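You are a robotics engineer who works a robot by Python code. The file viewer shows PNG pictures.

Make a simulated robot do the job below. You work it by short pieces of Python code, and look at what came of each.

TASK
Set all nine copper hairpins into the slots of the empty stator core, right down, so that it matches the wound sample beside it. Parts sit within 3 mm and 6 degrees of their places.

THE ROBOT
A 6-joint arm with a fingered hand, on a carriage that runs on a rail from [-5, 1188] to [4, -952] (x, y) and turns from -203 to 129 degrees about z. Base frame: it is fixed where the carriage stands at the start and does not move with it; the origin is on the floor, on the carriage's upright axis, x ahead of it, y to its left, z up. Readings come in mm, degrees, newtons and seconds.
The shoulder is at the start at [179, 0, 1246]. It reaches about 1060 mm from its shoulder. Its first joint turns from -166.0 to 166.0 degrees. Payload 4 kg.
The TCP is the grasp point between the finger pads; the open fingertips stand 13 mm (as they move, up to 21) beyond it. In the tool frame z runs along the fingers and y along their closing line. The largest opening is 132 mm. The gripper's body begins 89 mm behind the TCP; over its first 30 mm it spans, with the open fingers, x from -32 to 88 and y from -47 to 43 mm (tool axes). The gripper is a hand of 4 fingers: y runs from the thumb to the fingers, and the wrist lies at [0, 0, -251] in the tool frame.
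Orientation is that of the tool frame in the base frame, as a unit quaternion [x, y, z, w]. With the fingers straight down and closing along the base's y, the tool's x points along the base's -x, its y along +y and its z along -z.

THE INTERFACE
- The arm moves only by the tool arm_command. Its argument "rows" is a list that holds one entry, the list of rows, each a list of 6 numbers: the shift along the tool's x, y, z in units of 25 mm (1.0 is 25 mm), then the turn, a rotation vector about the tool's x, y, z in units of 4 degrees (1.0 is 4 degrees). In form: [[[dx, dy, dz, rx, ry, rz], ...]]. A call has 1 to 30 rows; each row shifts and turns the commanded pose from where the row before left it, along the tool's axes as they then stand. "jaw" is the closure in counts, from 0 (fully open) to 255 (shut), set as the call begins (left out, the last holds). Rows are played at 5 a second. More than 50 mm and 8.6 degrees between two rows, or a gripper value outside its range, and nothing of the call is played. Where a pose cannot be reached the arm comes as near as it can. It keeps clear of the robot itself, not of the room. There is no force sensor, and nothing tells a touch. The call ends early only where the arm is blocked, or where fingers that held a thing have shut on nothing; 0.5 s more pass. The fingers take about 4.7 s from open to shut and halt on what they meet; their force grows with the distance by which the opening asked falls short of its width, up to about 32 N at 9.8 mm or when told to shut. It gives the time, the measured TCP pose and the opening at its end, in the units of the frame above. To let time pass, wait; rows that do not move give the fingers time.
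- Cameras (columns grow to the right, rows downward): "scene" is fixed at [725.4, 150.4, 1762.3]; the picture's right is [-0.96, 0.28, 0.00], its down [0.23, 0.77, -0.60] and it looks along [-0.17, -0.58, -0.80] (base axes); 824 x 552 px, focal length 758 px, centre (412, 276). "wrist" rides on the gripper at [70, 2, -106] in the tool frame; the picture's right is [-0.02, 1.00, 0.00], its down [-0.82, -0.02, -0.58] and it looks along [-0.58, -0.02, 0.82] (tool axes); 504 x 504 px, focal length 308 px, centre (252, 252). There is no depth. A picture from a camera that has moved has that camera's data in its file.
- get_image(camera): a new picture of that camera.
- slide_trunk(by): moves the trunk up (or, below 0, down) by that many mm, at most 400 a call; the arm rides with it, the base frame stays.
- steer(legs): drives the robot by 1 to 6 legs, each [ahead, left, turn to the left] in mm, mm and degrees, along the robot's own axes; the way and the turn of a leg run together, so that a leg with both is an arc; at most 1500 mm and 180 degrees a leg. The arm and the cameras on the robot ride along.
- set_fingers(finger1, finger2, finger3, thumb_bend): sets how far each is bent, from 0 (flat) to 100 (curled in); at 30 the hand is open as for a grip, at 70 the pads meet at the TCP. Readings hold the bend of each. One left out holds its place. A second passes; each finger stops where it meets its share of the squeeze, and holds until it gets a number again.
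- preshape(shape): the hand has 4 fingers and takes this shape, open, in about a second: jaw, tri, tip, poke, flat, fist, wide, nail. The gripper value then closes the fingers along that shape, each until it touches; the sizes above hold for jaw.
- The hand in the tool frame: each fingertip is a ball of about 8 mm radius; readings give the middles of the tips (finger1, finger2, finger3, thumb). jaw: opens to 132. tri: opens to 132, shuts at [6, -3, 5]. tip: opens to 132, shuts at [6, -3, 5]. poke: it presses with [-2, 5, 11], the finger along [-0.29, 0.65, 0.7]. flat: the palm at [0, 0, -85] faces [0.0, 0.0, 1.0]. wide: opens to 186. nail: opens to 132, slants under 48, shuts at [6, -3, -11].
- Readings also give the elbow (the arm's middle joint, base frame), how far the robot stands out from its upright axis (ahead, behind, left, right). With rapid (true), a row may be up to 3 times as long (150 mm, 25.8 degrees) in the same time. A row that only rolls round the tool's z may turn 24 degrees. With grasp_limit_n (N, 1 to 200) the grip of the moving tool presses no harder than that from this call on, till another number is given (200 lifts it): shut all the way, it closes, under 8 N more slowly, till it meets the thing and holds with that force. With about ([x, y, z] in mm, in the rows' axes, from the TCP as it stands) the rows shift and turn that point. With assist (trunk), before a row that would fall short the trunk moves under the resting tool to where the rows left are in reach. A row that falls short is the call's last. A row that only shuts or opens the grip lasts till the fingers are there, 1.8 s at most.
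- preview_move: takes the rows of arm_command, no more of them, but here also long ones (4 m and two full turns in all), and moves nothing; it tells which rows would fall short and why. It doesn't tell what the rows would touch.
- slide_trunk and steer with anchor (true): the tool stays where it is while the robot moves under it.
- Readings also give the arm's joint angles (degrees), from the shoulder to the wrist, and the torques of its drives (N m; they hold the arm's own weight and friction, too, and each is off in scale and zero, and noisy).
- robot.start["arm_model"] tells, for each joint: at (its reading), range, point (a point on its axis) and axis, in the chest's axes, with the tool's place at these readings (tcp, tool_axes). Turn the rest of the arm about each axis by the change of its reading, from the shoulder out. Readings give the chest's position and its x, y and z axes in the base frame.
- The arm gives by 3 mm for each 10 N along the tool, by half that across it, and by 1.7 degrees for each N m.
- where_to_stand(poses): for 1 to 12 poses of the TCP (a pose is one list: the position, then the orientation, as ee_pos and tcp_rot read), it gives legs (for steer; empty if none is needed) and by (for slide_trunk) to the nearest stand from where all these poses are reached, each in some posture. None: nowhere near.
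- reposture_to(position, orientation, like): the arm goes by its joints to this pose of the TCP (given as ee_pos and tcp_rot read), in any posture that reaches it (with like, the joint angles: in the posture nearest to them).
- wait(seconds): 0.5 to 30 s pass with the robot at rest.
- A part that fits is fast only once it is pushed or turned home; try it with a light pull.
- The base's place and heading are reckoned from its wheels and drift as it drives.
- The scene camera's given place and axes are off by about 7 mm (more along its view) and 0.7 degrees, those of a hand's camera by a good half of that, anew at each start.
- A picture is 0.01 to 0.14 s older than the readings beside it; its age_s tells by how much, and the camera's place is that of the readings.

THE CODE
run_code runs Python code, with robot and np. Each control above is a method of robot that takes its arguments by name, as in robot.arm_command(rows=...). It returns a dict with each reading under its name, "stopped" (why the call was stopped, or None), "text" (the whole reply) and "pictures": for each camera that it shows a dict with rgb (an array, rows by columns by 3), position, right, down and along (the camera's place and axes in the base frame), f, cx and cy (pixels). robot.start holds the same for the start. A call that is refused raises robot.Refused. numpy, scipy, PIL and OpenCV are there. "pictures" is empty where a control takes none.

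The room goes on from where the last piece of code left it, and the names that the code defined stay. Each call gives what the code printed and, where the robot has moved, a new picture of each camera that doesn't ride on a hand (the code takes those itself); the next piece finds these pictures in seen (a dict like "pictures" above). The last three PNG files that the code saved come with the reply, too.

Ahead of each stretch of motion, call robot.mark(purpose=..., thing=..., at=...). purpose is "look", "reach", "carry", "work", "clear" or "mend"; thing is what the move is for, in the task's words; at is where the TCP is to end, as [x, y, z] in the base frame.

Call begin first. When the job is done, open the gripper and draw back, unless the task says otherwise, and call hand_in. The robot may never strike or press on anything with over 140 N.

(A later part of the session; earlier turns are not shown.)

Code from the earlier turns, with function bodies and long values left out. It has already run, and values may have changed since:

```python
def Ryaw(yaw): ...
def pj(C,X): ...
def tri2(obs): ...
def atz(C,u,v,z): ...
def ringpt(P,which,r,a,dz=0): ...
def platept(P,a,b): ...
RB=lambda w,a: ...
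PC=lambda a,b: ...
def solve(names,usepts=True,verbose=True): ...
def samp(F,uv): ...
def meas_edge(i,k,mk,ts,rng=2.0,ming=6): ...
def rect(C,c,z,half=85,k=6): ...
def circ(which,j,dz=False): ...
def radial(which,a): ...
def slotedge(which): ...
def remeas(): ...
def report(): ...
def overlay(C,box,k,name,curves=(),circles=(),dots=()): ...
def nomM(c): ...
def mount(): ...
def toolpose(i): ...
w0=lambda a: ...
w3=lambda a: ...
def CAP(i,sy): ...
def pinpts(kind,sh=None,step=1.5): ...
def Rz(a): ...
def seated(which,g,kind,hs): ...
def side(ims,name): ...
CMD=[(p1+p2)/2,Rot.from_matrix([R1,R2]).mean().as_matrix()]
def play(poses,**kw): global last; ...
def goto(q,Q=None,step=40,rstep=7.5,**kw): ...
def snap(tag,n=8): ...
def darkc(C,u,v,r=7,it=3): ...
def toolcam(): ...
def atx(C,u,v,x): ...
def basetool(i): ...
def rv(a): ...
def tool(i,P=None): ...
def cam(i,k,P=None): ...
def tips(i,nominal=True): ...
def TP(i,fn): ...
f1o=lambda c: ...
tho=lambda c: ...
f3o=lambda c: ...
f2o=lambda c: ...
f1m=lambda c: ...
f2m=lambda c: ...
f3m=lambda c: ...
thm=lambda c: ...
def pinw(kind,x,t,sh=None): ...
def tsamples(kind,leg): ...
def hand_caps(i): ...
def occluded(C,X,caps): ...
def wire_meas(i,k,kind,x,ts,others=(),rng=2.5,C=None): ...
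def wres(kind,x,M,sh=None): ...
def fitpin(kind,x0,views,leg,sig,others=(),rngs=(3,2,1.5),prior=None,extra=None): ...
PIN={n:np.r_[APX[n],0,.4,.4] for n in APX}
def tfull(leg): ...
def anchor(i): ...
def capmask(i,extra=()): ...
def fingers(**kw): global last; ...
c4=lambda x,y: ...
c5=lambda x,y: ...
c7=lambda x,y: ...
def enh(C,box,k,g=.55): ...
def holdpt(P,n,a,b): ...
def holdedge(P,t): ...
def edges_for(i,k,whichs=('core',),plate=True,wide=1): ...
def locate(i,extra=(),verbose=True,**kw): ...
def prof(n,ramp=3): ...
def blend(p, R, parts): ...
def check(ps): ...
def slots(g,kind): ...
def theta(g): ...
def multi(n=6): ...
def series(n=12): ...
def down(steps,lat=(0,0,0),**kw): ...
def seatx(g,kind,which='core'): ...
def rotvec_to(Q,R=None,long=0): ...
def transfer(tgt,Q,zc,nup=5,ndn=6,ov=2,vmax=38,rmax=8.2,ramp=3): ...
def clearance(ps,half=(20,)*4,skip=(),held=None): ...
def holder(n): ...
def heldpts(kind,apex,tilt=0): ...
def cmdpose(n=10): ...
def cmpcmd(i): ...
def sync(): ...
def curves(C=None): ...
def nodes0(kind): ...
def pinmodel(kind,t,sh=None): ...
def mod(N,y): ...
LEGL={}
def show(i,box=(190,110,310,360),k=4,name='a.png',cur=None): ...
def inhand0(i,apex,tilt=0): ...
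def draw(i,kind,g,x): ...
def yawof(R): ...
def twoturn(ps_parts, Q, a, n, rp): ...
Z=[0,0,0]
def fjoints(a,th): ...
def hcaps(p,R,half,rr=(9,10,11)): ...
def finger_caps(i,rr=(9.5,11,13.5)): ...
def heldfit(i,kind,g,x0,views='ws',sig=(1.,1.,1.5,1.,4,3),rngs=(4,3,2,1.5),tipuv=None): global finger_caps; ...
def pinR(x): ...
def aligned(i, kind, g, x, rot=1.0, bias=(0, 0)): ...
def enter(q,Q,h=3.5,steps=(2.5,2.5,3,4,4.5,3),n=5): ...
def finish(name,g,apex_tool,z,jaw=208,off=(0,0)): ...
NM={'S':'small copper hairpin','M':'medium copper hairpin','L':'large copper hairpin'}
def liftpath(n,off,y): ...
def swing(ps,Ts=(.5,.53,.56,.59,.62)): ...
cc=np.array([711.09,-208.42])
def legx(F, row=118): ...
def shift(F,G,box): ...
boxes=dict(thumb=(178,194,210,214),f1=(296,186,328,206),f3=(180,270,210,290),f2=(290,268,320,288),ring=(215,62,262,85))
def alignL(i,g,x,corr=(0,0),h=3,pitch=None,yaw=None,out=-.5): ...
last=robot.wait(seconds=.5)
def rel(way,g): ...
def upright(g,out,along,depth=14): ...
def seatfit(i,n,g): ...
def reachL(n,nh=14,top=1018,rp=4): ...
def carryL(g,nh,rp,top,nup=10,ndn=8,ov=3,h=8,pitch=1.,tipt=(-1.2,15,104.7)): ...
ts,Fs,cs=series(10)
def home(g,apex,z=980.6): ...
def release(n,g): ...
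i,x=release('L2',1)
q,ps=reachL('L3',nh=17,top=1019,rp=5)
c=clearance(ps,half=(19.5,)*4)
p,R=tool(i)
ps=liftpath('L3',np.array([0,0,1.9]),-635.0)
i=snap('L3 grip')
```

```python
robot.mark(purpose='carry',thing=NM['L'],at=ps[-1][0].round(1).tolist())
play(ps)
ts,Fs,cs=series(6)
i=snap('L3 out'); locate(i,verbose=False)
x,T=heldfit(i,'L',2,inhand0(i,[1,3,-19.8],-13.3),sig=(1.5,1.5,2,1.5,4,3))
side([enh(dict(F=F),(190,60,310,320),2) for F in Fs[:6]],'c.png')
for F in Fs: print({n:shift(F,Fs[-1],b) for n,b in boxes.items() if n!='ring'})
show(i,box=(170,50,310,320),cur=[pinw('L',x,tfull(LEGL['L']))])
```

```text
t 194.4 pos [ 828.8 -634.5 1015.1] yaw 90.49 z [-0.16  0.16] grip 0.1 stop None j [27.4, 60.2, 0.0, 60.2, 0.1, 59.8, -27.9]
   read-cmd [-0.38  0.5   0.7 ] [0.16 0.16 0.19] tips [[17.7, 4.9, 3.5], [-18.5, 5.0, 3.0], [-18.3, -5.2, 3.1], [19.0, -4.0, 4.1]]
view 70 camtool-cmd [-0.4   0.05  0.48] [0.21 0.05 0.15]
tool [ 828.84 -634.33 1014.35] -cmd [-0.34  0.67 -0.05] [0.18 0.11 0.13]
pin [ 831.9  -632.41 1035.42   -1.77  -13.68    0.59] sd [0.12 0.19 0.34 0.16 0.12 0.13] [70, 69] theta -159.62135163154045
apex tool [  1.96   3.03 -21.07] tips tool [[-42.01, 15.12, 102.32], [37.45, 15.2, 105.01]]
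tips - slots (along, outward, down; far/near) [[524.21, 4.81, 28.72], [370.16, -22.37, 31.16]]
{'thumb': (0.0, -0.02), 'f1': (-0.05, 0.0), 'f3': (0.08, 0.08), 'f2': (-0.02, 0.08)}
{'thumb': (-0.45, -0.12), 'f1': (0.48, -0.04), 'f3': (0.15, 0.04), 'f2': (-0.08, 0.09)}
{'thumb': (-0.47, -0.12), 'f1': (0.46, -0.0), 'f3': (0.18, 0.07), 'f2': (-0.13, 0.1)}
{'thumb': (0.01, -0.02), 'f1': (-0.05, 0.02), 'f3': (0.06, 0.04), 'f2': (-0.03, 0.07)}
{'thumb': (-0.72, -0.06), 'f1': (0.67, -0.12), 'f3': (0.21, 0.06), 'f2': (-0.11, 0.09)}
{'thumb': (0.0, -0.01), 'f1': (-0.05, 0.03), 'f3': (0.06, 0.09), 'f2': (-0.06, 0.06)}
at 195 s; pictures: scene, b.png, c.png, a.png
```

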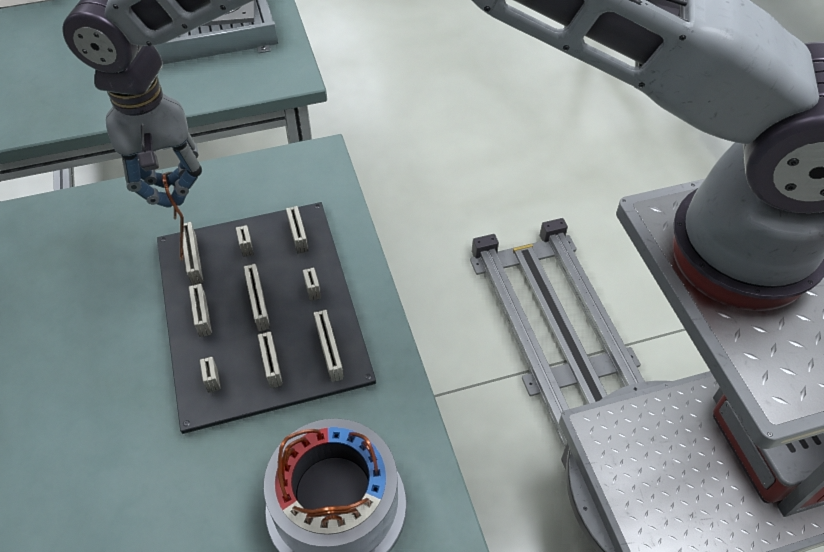

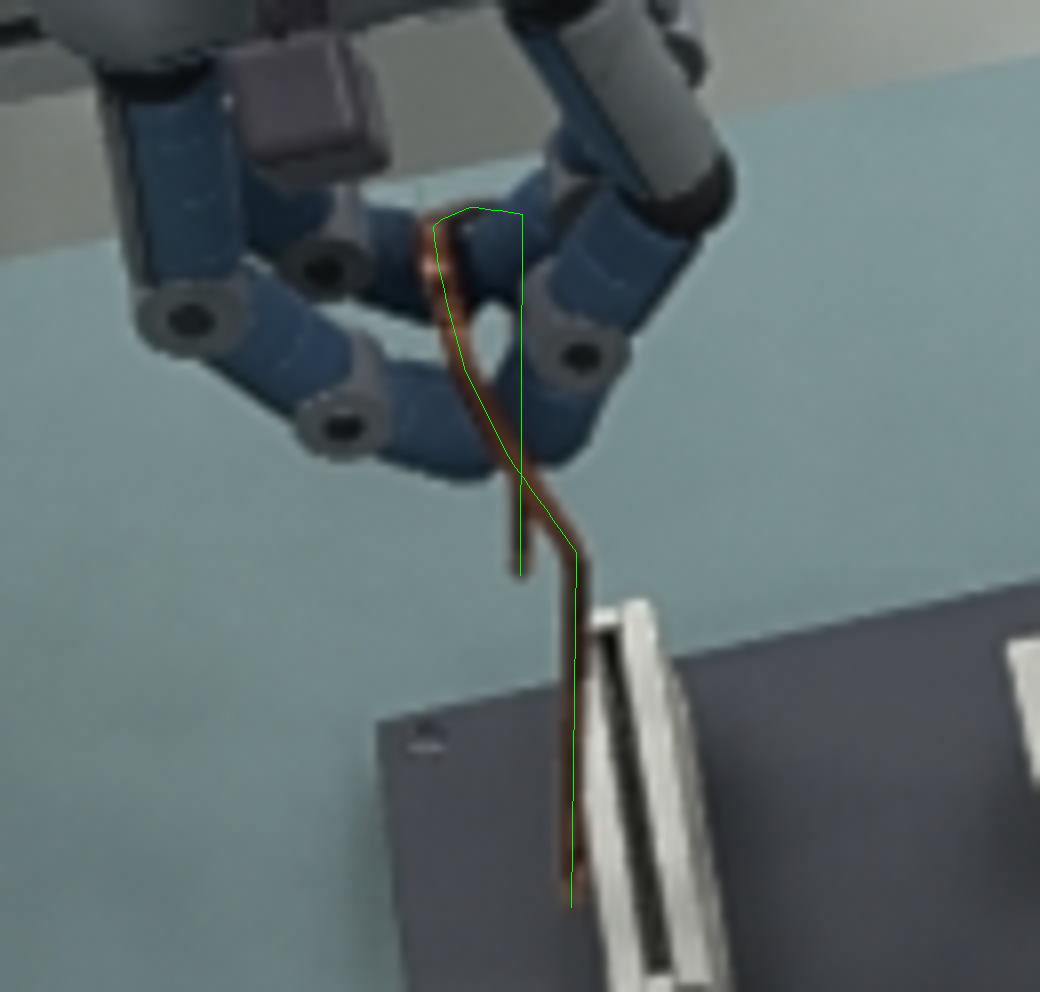

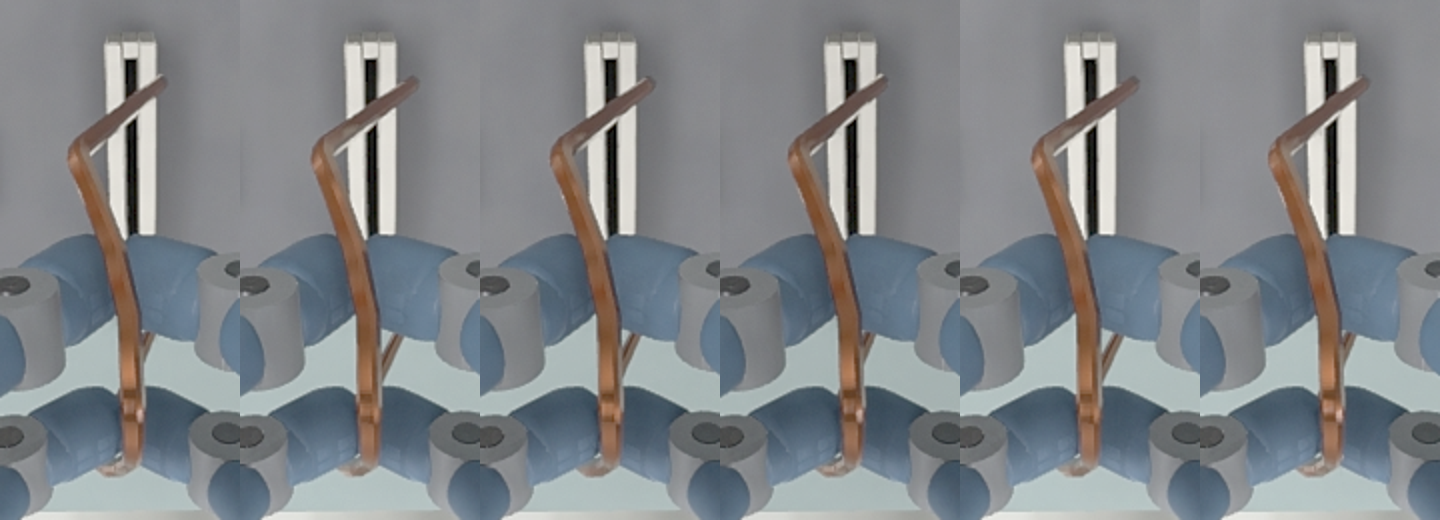

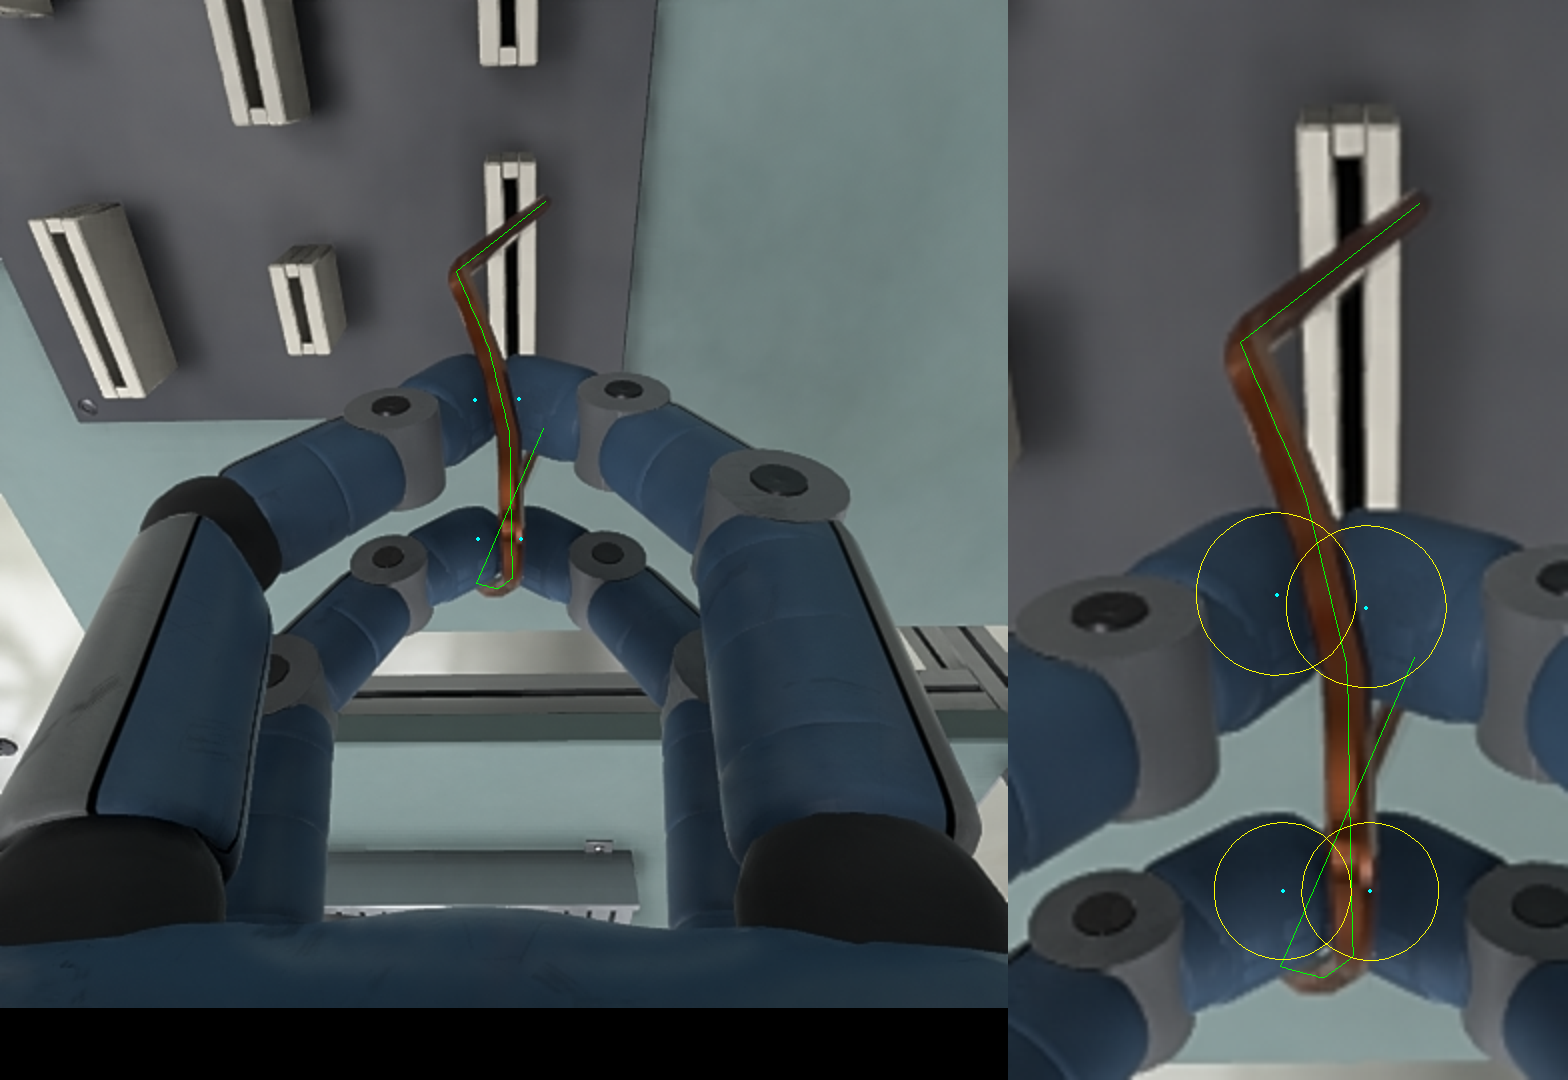

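```python
sync()
def carry3(nh,rp,nr,rr,top=1107,h=8.5,pitch=1.5,tipt=(-2.1,15.8,103.9)):
    g=2; Q=Ryaw(90+theta(g))@rv([0,pitch,0]); q=slots(g,'L').mean(0)-Q@np.array(tipt)+[0,0,h]; d=q-CMD[0]
    return q,twoturn([(0,12,[0,0,top-CMD[0][2]],Z,3),(0,nh,d*[1,1,0],Z,rp),(22,8,[0,0,q[2]-top],Z,3.5)],Q,0,nr,rr)
for nh,rp in ((25,8),(25,10),(26,8),(26,10),(24,8),(25,12)):
    q,ps=carry3(nh,rp,25,5)
    print(nh,rp,len(ps),swing(ps)); clearance(ps,half=(5,)*4,skip=['L3'],held=heldpts('L',[0,3,-20],-14))
q,ps=carry3(25,8,25,5); check(ps)
for p,R in ps:
    tt=p+np.array([[-42,15.8,103],[37.5,15.8,105]])@R.T; print(p,round(yawof(R)),np.linalg.norm(tt[:,:2]-cc,axis=1).round(0),tt[:,2].round(0))
```

```text
sync [-0.38  0.83  0.63] [ 0.06 -0.04 -0.03]
25 8 30 [0.17 0.34 0.24 0.15 0.31]
clearance {'held-L1': 12.3, 'held-M3': 13.1, 'held-M1': 29.7, 'held-L2': 14.0}
25 10 30 [0.07 0.17 0.2  0.12 0.2 ]
clearance {'held-L1': 12.3, 'held-M3': 13.1, 'held-M1': 29.7, 'held-L2': 14.0}
26 8 30 [0.1  0.19 0.4  0.31 0.07]
clearance {'held-L1': 12.3, 'held-M3': 13.1, 'held-M1': 29.7, 'held-L2': 14.0}
26 10 30 [0.23 0.14 0.03 0.07 0.07]
clearance {'held-L1': 12.3, 'held-M3': 13.1, 'held-M1': 29.7, 'held-L2': 14.0}
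24 8 30 [0.22 0.11 0.29 0.47 0.41]
clearance {'held-L1': 12.3, 'held-M3': 13.1, 'held-M1': 29.7, 'held-L2': 14.0}
25 12 30 [0.17 0.08 0.16 0.29 0.32]
clearance {'held-L1': 12.3, 'held-M3': 13.1, 'held-M1': 29.7, 'held-L2': 14.0}
30 rows; max 26.530254447232736 7.773538332905345
every row is in reach
[ 828.57 -633.45 1016.32] 90 [486. 410.] [913. 911.]
[ 827.4  -629.78 1022.17] 87 [482. 407.] [919. 917.]
[ 824.97 -622.19 1031.51] 83 [474. 401.] [928. 927.]
[ 821.18 -610.33 1041.34] 76 [461. 393.] [938. 936.]
[ 816.08 -594.38 1051.18] 69 [443. 381.] [948. 946.]
[ 809.87 -574.94 1061.01] 61 [421. 365.] [958. 956.]
[ 802.84 -552.97 1070.85] 53 [395. 348.] [968. 966.]
[ 795.39 -529.67 1080.68] 45 [368. 329.] [977. 976.]
[ 787.89 -506.2  1090.52] 38 [340. 310.] [987. 986.]
[ 780.39 -482.73 1099.86] 30 [311. 291.] [996. 995.]
[ 772.89 -459.26 1105.7 ] 22 [282. 272.] [1002. 1001.]
[ 765.38 -435.79 1107.  ] 14 [253. 252.] [1003. 1003.]
[ 757.88 -412.32 1107.  ] 6 [224. 232.] [1003. 1003.]
[ 750.38 -388.85 1107.  ] -1 [195. 212.] [1003. 1003.]
[ 742.88 -365.38 1107.  ] -9 [167. 191.] [1003. 1003.]
[ 735.37 -341.91 1107.  ] -17 [138. 170.] [1003. 1003.]
[ 727.87 -318.44 1107.  ] -25 [111. 148.] [1003. 1003.]
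[ 720.42 -295.14 1107.  ] -32 [ 85. 126.] [1003. 1003.]
[ 713.4  -273.17 1107.  ] -40 [ 64. 105.] [1003. 1003.]
[ 707.19 -253.73 1107.  ] -48 [50. 86.] [1003. 1003.]
[ 702.09 -237.78 1107.  ] -56 [45. 71.] [1003. 1003.]
[ 698.3  -225.92 1107.  ] -62 [46. 61.] [1003. 1003.]
[ 695.87 -218.33 1105.84] -67 [49. 55.] [1002. 1002.]
[ 694.69 -214.65 1100.43] -69 [52. 52.] [996. 996.]
[ 694.46 -213.93 1091.01] -70 [52. 52.] [987. 987.]
[ 694.46 -213.93 1080.  ] -70 [52. 52.] [976. 976.]
[ 694.46 -213.93 1069.  ] -70 [52. 52.] [965. 965.]
[ 694.46 -213.93 1059.58] -70 [52. 52.] [956. 956.]
[ 694.46 -213.93 1054.16] -70 [52. 52.] [950. 950.]
[ 694.46 -213.93 1053.01] -70 [52. 52.] [949. 949.]
at 195 s; pictures: scene
```

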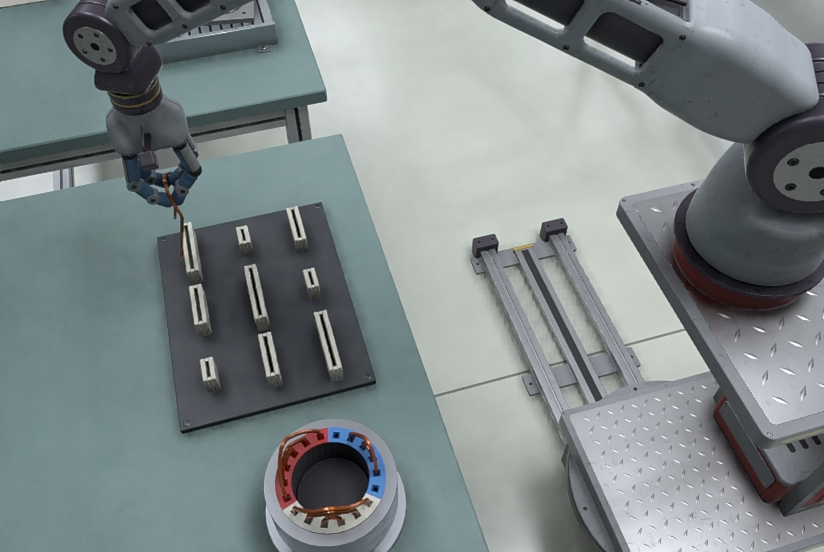

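```python
q,ps=carry3(26,10,25,5); check(ps)
robot.mark(purpose='carry',thing=NM['L'],at=q.round(1).tolist())
play(ps)
ts,Fs,cs=series(10)
i=snap('L3 hover'); locate(i,verbose=False)
x,T=heldfit(i,'L',2,inhand0(i,[1.7,3.1,-20.5],-13.8),sig=(1.,1.,1.5,1.5,3,2))
C=cam(i,'w'); FF=list(Fs)+[C['F']]
e=pj(C,T[1])[0].astype(int)
side([enh(dict(F=F),(e[0]-16,e[1]-20,e[0]+16,e[1]+20),4) for F in FF],'c.png')
for F in FF: print({n:shift(F,FF[-1],b) for n,b in dict(boxes,ring=(215,74,262,98),sh=(220,128,238,150)).items()})
```

```text
30 rows; max 27.28314541303526 7.773538332905345
every row is in reach
t 201.8 pos [ 693.7 -215.  1052.1] yaw -69.22 z [ 0.64 -1.69] grip 0.1 stop None j [-10.1, 32.7, 0.0, 110.8, -3.0, 36.2, 171.7]
   read-cmd [-0.76 -1.07 -0.91] [-0.29 -0.11  0.4 ] tips [[17.7, 4.9, 3.5], [-18.5, 5.0, 3.0], [-18.3, -5.2, 3.1], [18.7, -3.9, 3.7]]
view 71 camtool-cmd [-1.37 -1.87 -1.28] [-0.27 -0.06  0.37]
tool [ 693.47 -214.91 1050.83] -cmd [-1.   -0.97 -2.17] [-0.27 -0.08  0.33]
pin [ 691.26 -216.92 1071.63    0.08  -14.65 -159.19] sd [0.11 0.16 0.31 0.15 0.1  0.11] [65, 67] theta -159.62135163154045
apex tool [  1.75   2.79 -20.75] tips tool [[-41.67, 16.8, 102.63], [37.81, 16.65, 104.99]]
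tips - slots (along, outward, down; far/near) [[1.27, 2.54, -6.37], [1.41, 1.93, -6.48]]
{'thumb': (0.02, 0.1), 'f1': (0.0, 0.17), 'f3': (0.04, 0.08), 'f2': (-0.03, 0.0), 'ring': (-0.01, -0.01), 'sh': (0.04, 0.0)}
{'thumb': (0.01, 0.09), 'f1': (-0.02, 0.19), 'f3': (0.03, 0.08), 'f2': (-0.05, 0.01), 'ring': (0.02, 0.01), 'sh': (-0.01, -0.01)}
{'thumb': (0.01, 0.12), 'f1': (0.02, 0.14), 'f3': (0.03, 0.09), 'f2': (-0.04, 0.01), 'ring': (-0.0, -0.01), 'sh': (0.02, -0.03)}
{'thumb': (0.01, 0.12), 'f1': (0.0, 0.17), 'f3': (0.03, 0.08), 'f2': (-0.05, 0.0), 'ring': (-0.01, 0.0), 'sh': (0.01, 0.02)}
{'thumb': (-0.0, 0.12), 'f1': (-0.01, 0.18), 'f3': (0.06, 0.07), 'f2': (-0.03, 0.01), 'ring': (0.0, -0.01), 'sh': (0.03, 0.03)}
{'thumb': (0.01, 0.12), 'f1': (0.01, 0.16), 'f3': (0.04, 0.06), 'f2': (-0.03, 0.01), 'ring': (-0.0, 0.01), 'sh': (0.04, 0.0)}
{'thumb': (0.02, 0.12), 'f1': (0.02, 0.17), 'f3': (0.04, 0.08), 'f2': (-0.05, 0.02), 'ring': (-0.01, -0.0), 'sh': (0.02, -0.02)}
{'thumb': (0.0, 0.12), 'f1': (-0.01, 0.16), 'f3': (0.04, 0.06), 'f2': (-0.03, 0.01), 'ring': (0.0, 0.01), 'sh': (-0.02, -0.02)}
{'thumb': (-0.0, 0.12), 'f1': (0.0, 0.18), 'f3': (0.06, 0.08), 'f2': (-0.02, 0.02), 'ring': (0.0, 0.01), 'sh': (0.01, -0.01)}
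{'thumb': (0.01, 0.12), 'f1': (0.01, 0.16), 'f3': (0.06, 0.07), 'f2': (-0.05, 0.0), 'ring': (0.0, -0.0), 'sh': (-0.0, -0.03)}
{'thumb': (0.01, 0.12), 'f1': (0.01, 0.17), 'f3': (0.03, 0.07), 'f2': (-0.05, 0.01), 'ring': (0.0, 0.0), 'sh': (0.03, 0.02)}
at 202 s; pictures: scene, a.png, b.png, c.png
```

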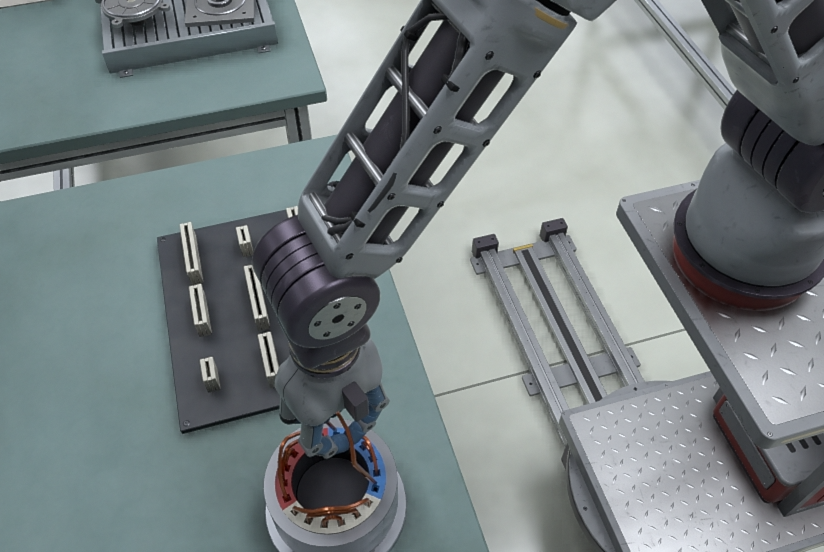

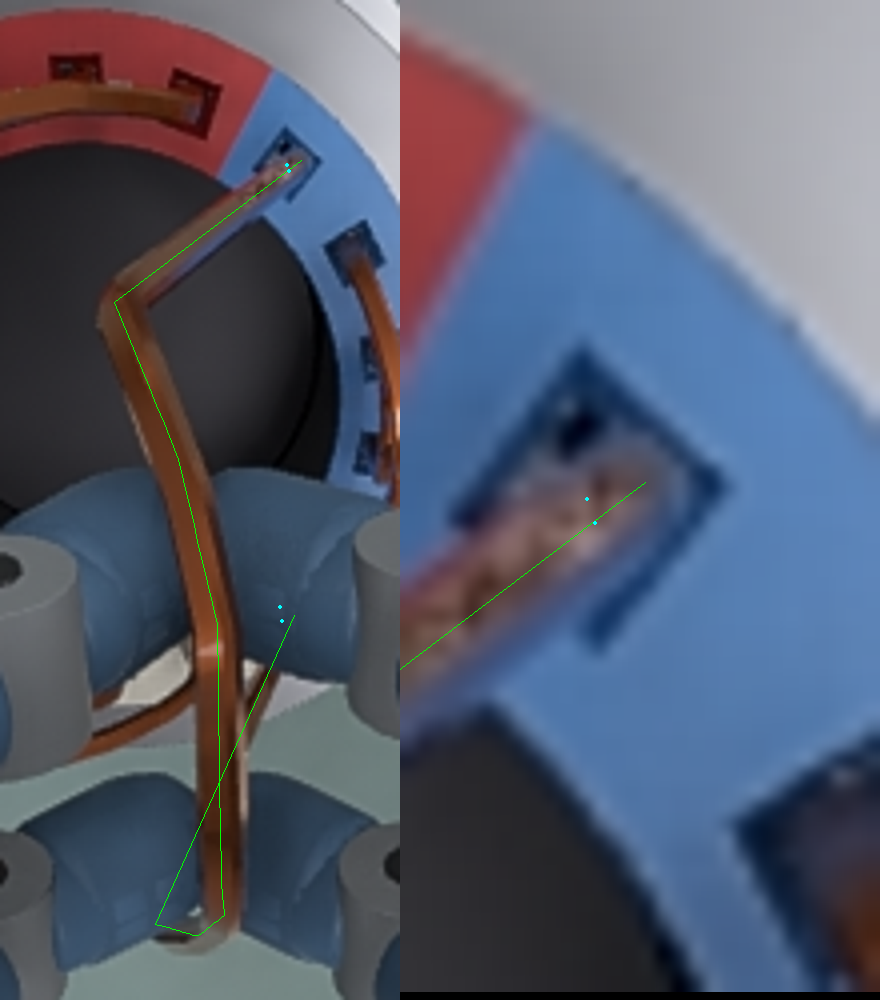

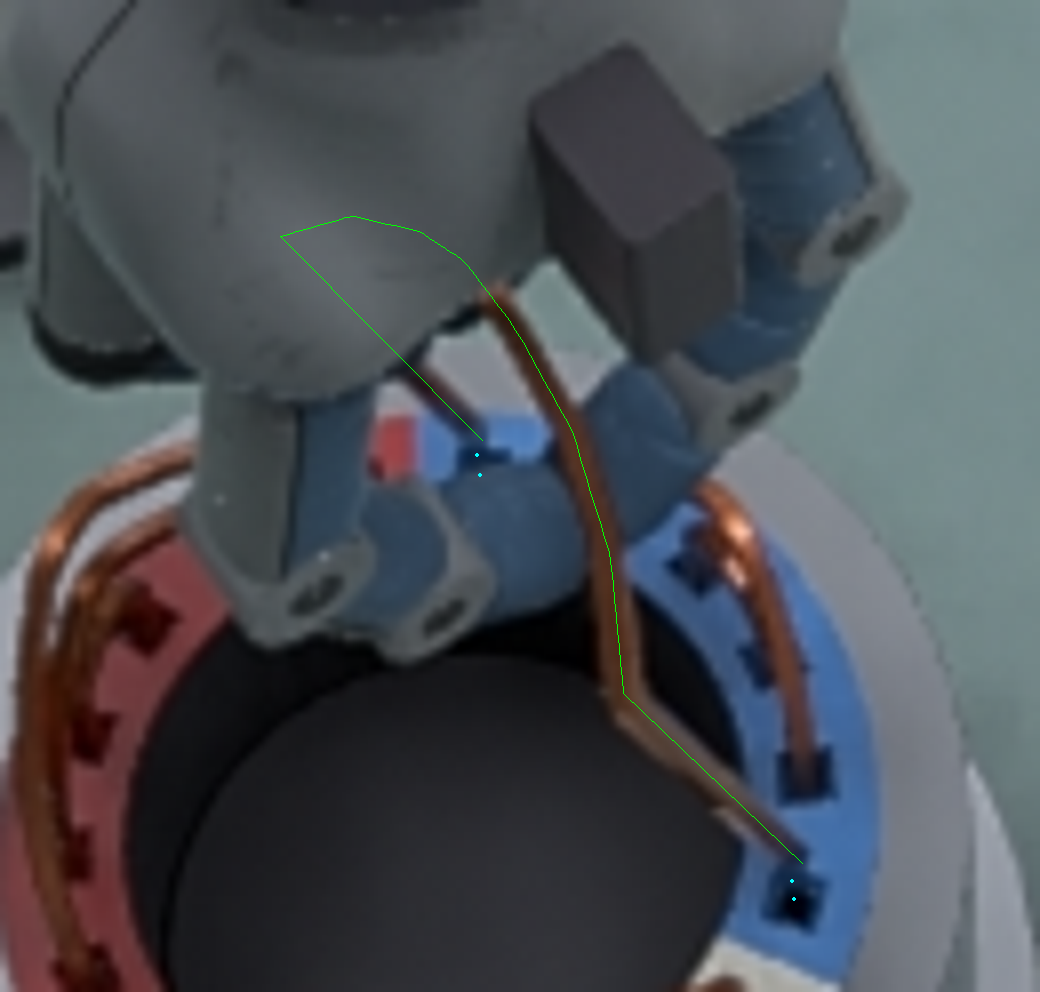

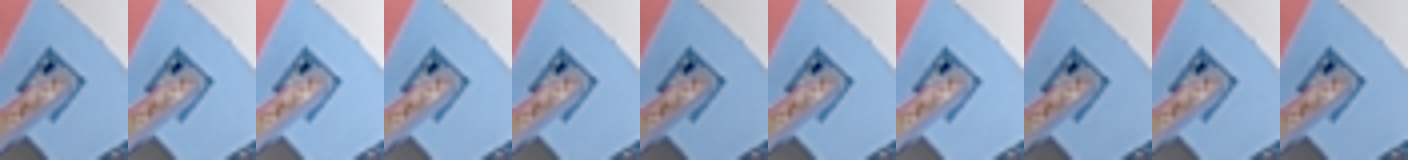

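```python
q,Q=alignL(i,2,x,corr=(0,-.4),h=2.6,pitch=0,yaw=.3,out=0); print((q-CMD[0])@Ryaw(90+theta(2)))
ps=blend(CMD[0],CMD[1],[(0,4,q-CMD[0],rotvec_to(Q),2)]); print(swing(ps)); check(ps)
robot.mark(purpose='carry',thing=NM['L'],at=q.round(1).tolist())
play(ps)
ts,Fs,cs=series(6); print([round(float(np.abs(F-Fs[-1])[95:140,222:275].mean()),2) for F in Fs])
p,R=tool(i); xa=R.T@(x[:3]-p)
i=snap('L3 mouth'); locate(i,verbose=False)
x,T=heldfit(i,'L',2,inhand0(i,xa,-14.3),sig=(1,1,1,1.5,3,2))
C=cam(i,'w'); FF=list(Fs)+[C['F']]; e=pj(C,T[1])[0].astype(int)
side([enh(dict(F=F),(e[0]-16,e[1]-20,e[0]+16,e[1]+20),6) for F in FF],'c.png')
```

```text
pitch,yaw 0 0.3 chord after [79.52 -0.19 -0.11]
[-1.26 -1.84  3.83]
[0.15 0.22 0.3  0.38 0.47]
4 rows; max 1.7492402973869206 0.1184286443858671
every row is in reach
t 202.9 pos [ 694.9 -213.2 1047.9] yaw -69.80 z [ 0.63 -1.7 ] grip 0.1 stop None j [-10.2, 33.2, 0.0, 110.4, -3.0, 36.1, 172.4]
   read-cmd [-0.85 -1.09 -1.28] [-0.29 -0.11  0.13] tips [[17.7, 4.9, 3.5], [-18.5, 5.0, 3.0], [-18.3, -5.2, 3.1], [18.7, -3.9, 3.7]]
[0.91, 4.33, 0.87, 0.9, 1.9, 0.0]
view 72 camtool-cmd [-0.72 -1.26  0.36] [-0.27 -0.03  0.04]
tool [ 695.32 -213.16 1048.33] -cmd [-0.44 -1.05 -0.84] [-0.28 -0.09  0.09]
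pin [ 692.94 -215.33 1069.29   -0.04  -14.34 -159.63] sd [0.12 0.16 0.32 0.15 0.1  0.11] [66, 65] theta -159.62135163154045
apex tool [  1.88   2.98 -20.91] tips tool [[-41.8, 16.42, 102.45], [37.68, 16.15, 104.98]]
tips - slots (along, outward, down; far/near) [[0.01, -0.57, -4.05], [0.15, -0.55, -4.0]]
at 203 s; pictures: scene, a.png, b.png, c.png
```

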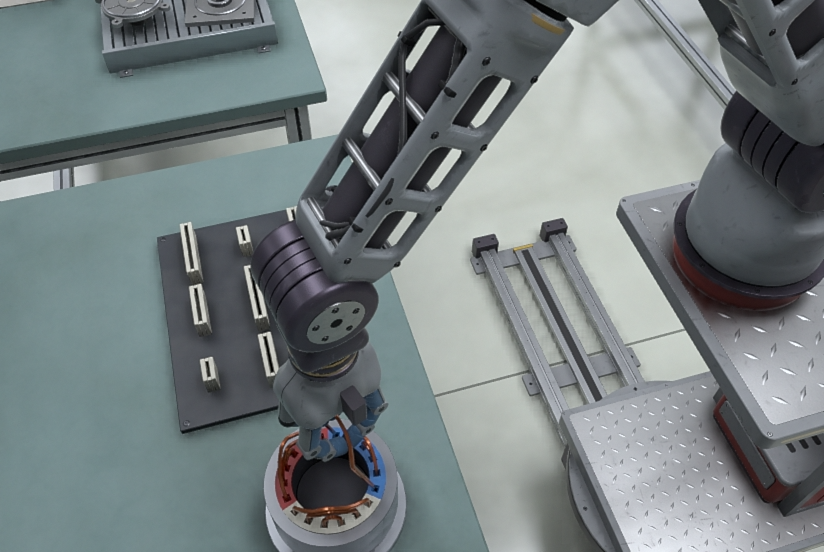

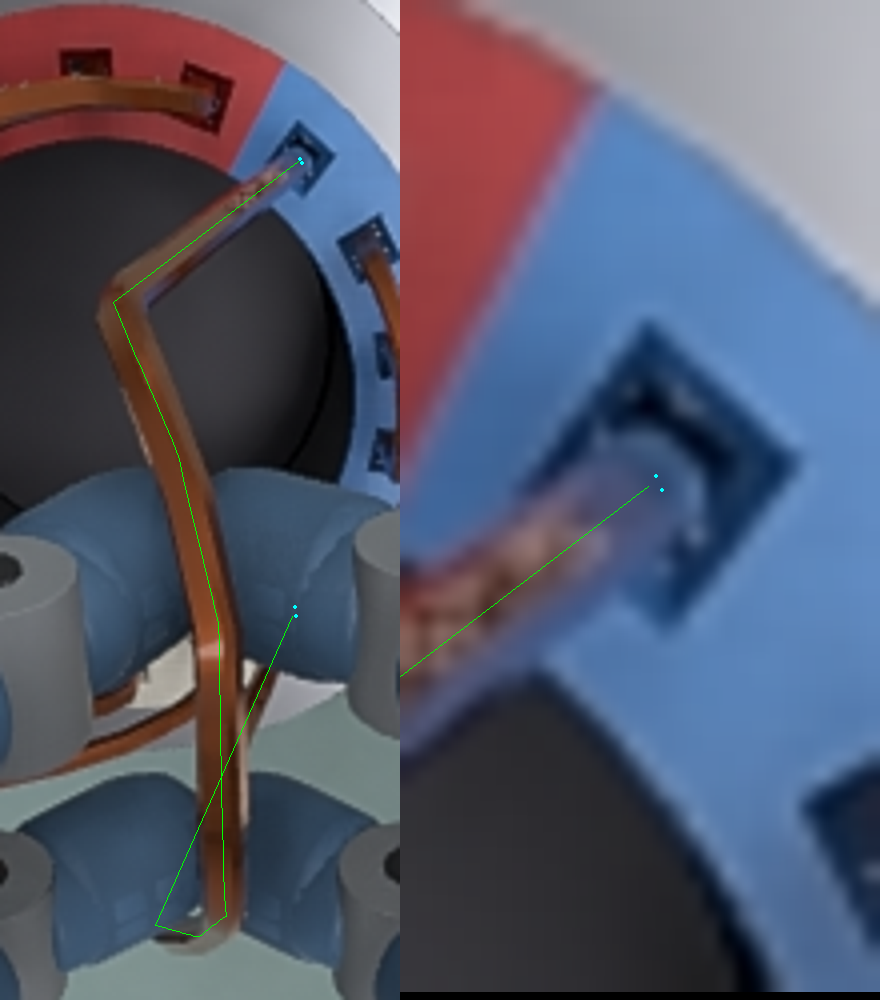

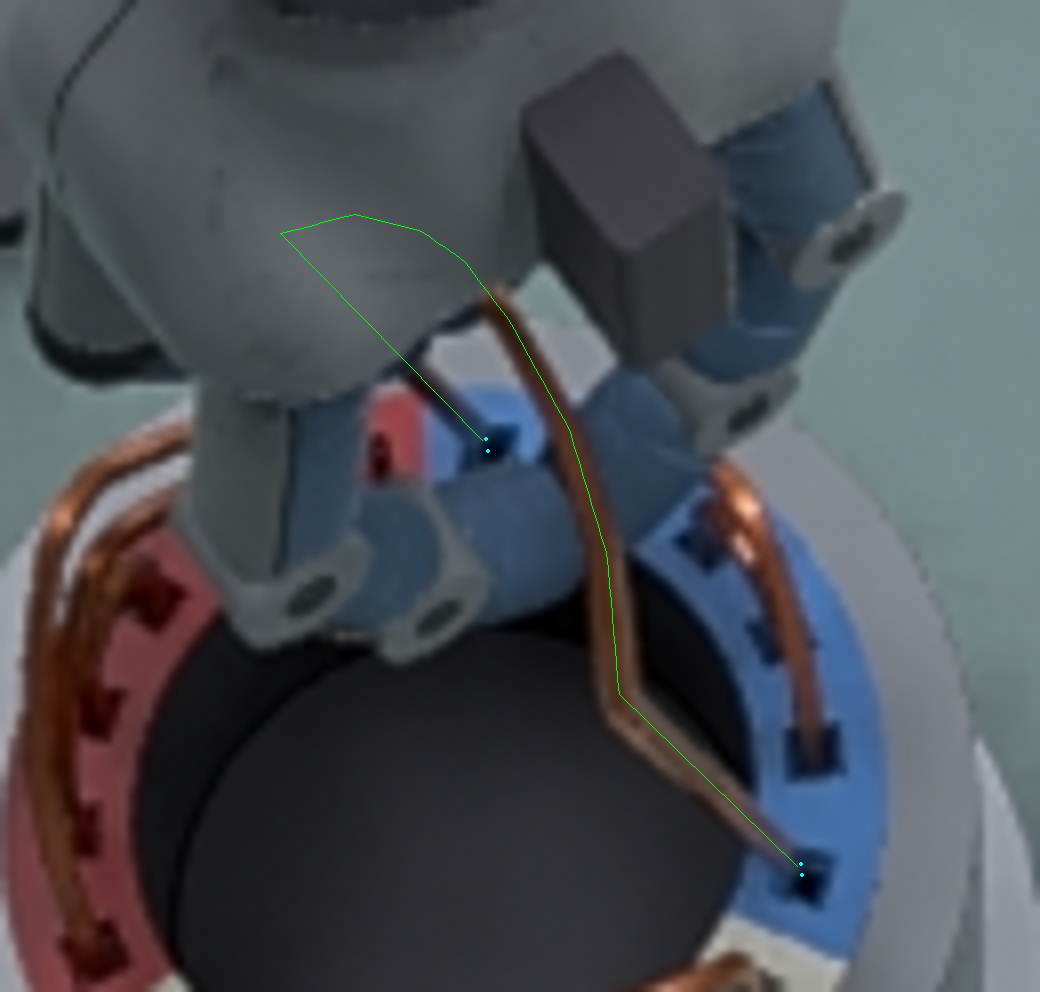

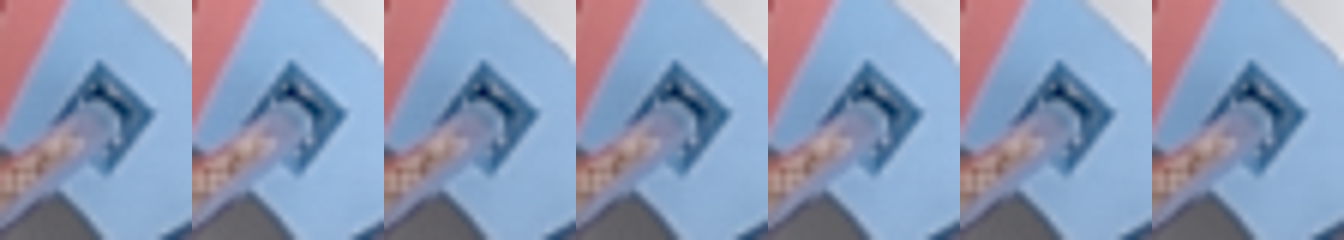

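```python
ps=rel([(0,.1,1.2),(0,.3,3.6),(0,.5,6.2),(0,.8,8.7),(0,1.3,10)],2); check(ps)
robot.mark(purpose='carry',thing=NM['L'],at=ps[-1][0].round(1).tolist())
play(ps)
p,R=tool(i); xa=R.T@(x[:3]-p)
i=snap('L3 tips in'); locate(i,verbose=False)
x,T=heldfit(i,'L',2,inhand0(i,xa,-14.3),sig=(1,1,1.5,1.5,3,2))
print('apex to seat',(seatx(2,'L')[:3]-x[:3])@Ryaw(90+theta(2)))
```

```text
5 rows; max 2.6076809620812 0.0
every row is in reach
t 204.3 pos [ 694.6 -213.5 1039.2] yaw -69.80 z [ 0.63 -1.7 ] grip 0.1 stop None j [-10.3, 34.1, 0.0, 110.8, -3.1, 34.8, 172.5]
   read-cmd [ 0.06 -0.93  0.02] [-0.29 -0.11  0.13] tips [[17.7, 4.9, 3.5], [-18.5, 5.0, 3.0], [-18.3, -5.2, 3.1], [18.7, -3.9, 3.7]]
view 73 camtool-cmd [-0.6  -1.11 -0.28] [-0.4  -0.03  0.22]
tool [ 694.1  -212.95 1038.22] -cmd [-0.43 -0.38 -0.95] [-0.31 -0.08  0.17]
pin [ 691.65 -215.   1059.44    0.28  -14.29 -159.66] sd [0.11 0.17 0.34 0.17 0.13 0.13] [69, 51] theta -159.62135163154045
apex tool [  1.75   3.02 -21.16] tips tool [[-41.33, 16.24, 102.42], [38.15, 16.07, 104.57]]
tips - slots (along, outward, down; far/near) [[-0.08, 0.41, 6.04], [0.06, 0.42, 5.66]]
apex to seat [ 0.6  31.39 72.45]
at 204 s; pictures: scene, a.png, b.png
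```

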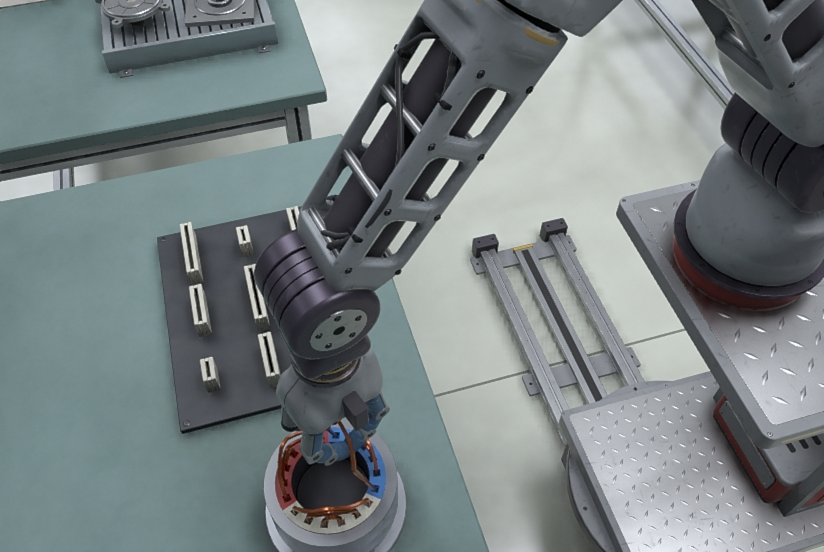

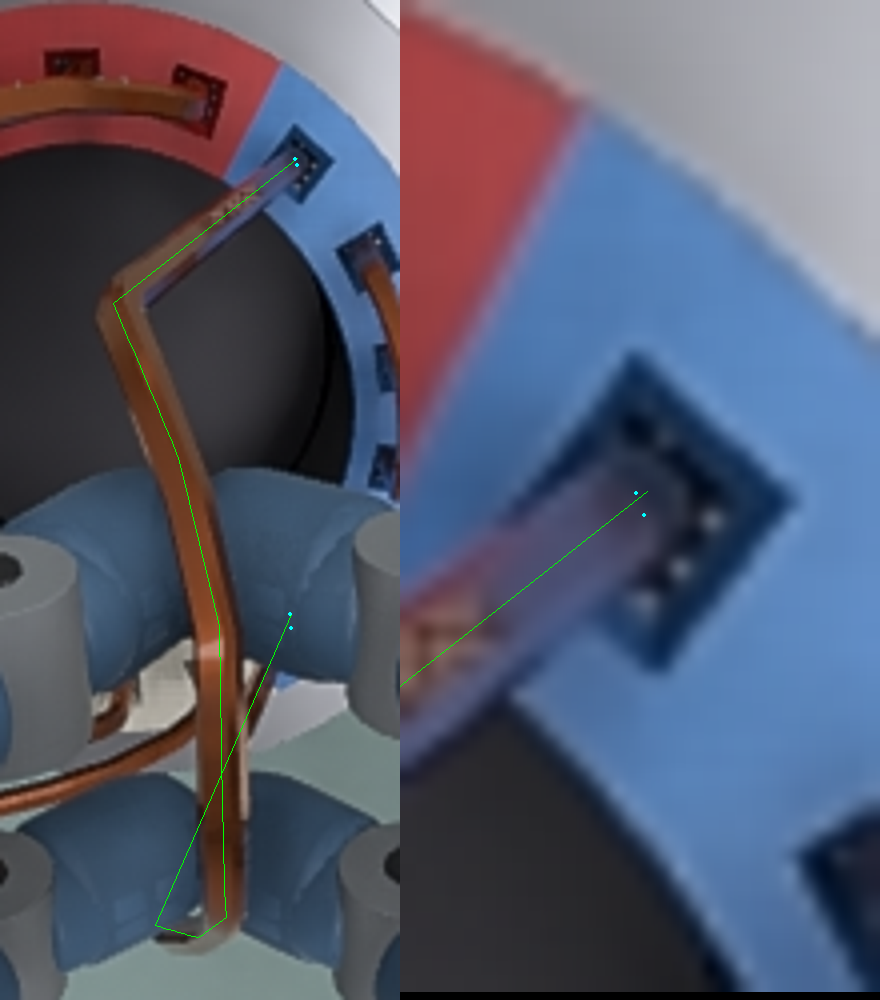

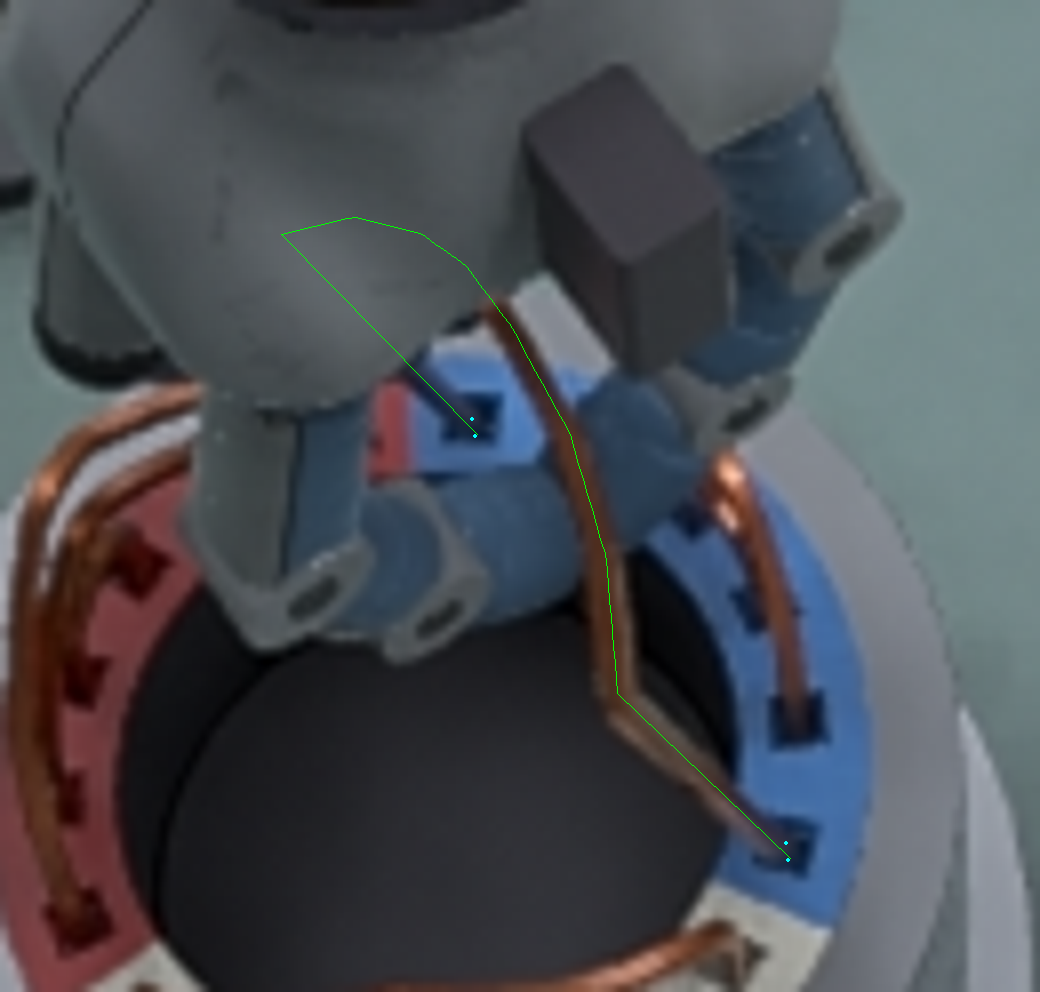

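```python
ps=home(2,[1.9,6.7,-20.3],z=980.8); check(ps); assert clearance(ps,half=(5,)*4,skip=['L3'])>0
clearance(ps[-1:],half=(20,)*4,skip=['L3'])
robot.mark(purpose='carry',thing=NM['L'],at=ps[-1][0].round(1).tolist())
play(ps)
i=snap('L3 low'); locate(i,verbose=False)
x,T=heldfit(i,'L',2,inhand0(i,[1.7,6.5,-20],0),sig=(1,1.5,2,1.5,3,2))
```

```text
15 rows; max 10.075494245402979 0.0
every row is in reach
clearance {'M3': 0.7, 'S3': 12.7}
clearance {'L1': 28.2, 'M3': 7.3, 'L2': 25.8, 'S3': 16.6}
t 207.6 pos [ 668.3 -223.7  979.4] yaw -69.80 z [ 0.63 -1.7 ] grip 0.1 stop None j [-9.6, 38.4, 0.0, 116.2, -4.1, 25.1, 173.1]
   read-cmd [ 0.04 -0.79 -1.4 ] [-0.29 -0.11  0.13] tips [[18.4, 6.7, 4.3], [-18.0, 5.7, 3.1], [-17.6, -6.2, 3.4], [18.8, -6.3, 3.8]]
view 74 camtool-cmd [ 0.03 -0.65 -0.49] [-0.21 -0.04  0.09]
tool [ 668.18 -223.43  978.94] -cmd [-0.08 -0.52 -1.86] [-0.24 -0.09  0.11]
pin [ 662.95 -226.53  999.49    1.48   -1.43 -159.81] sd [0.2  0.23 0.42 0.39 0.26 0.16] [47, 32] theta -159.62135163154045
apex tool [  1.73   5.98 -20.51] tips tool [[-38.63, -8.88, 103.81], [40.88, -8.91, 104.19]]
tips - slots (along, outward, down; far/near) [[3.41, 3.14, 66.59], [3.53, 3.37, 64.54]]
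at 208 s; pictures: scene, a.png, b.png
```

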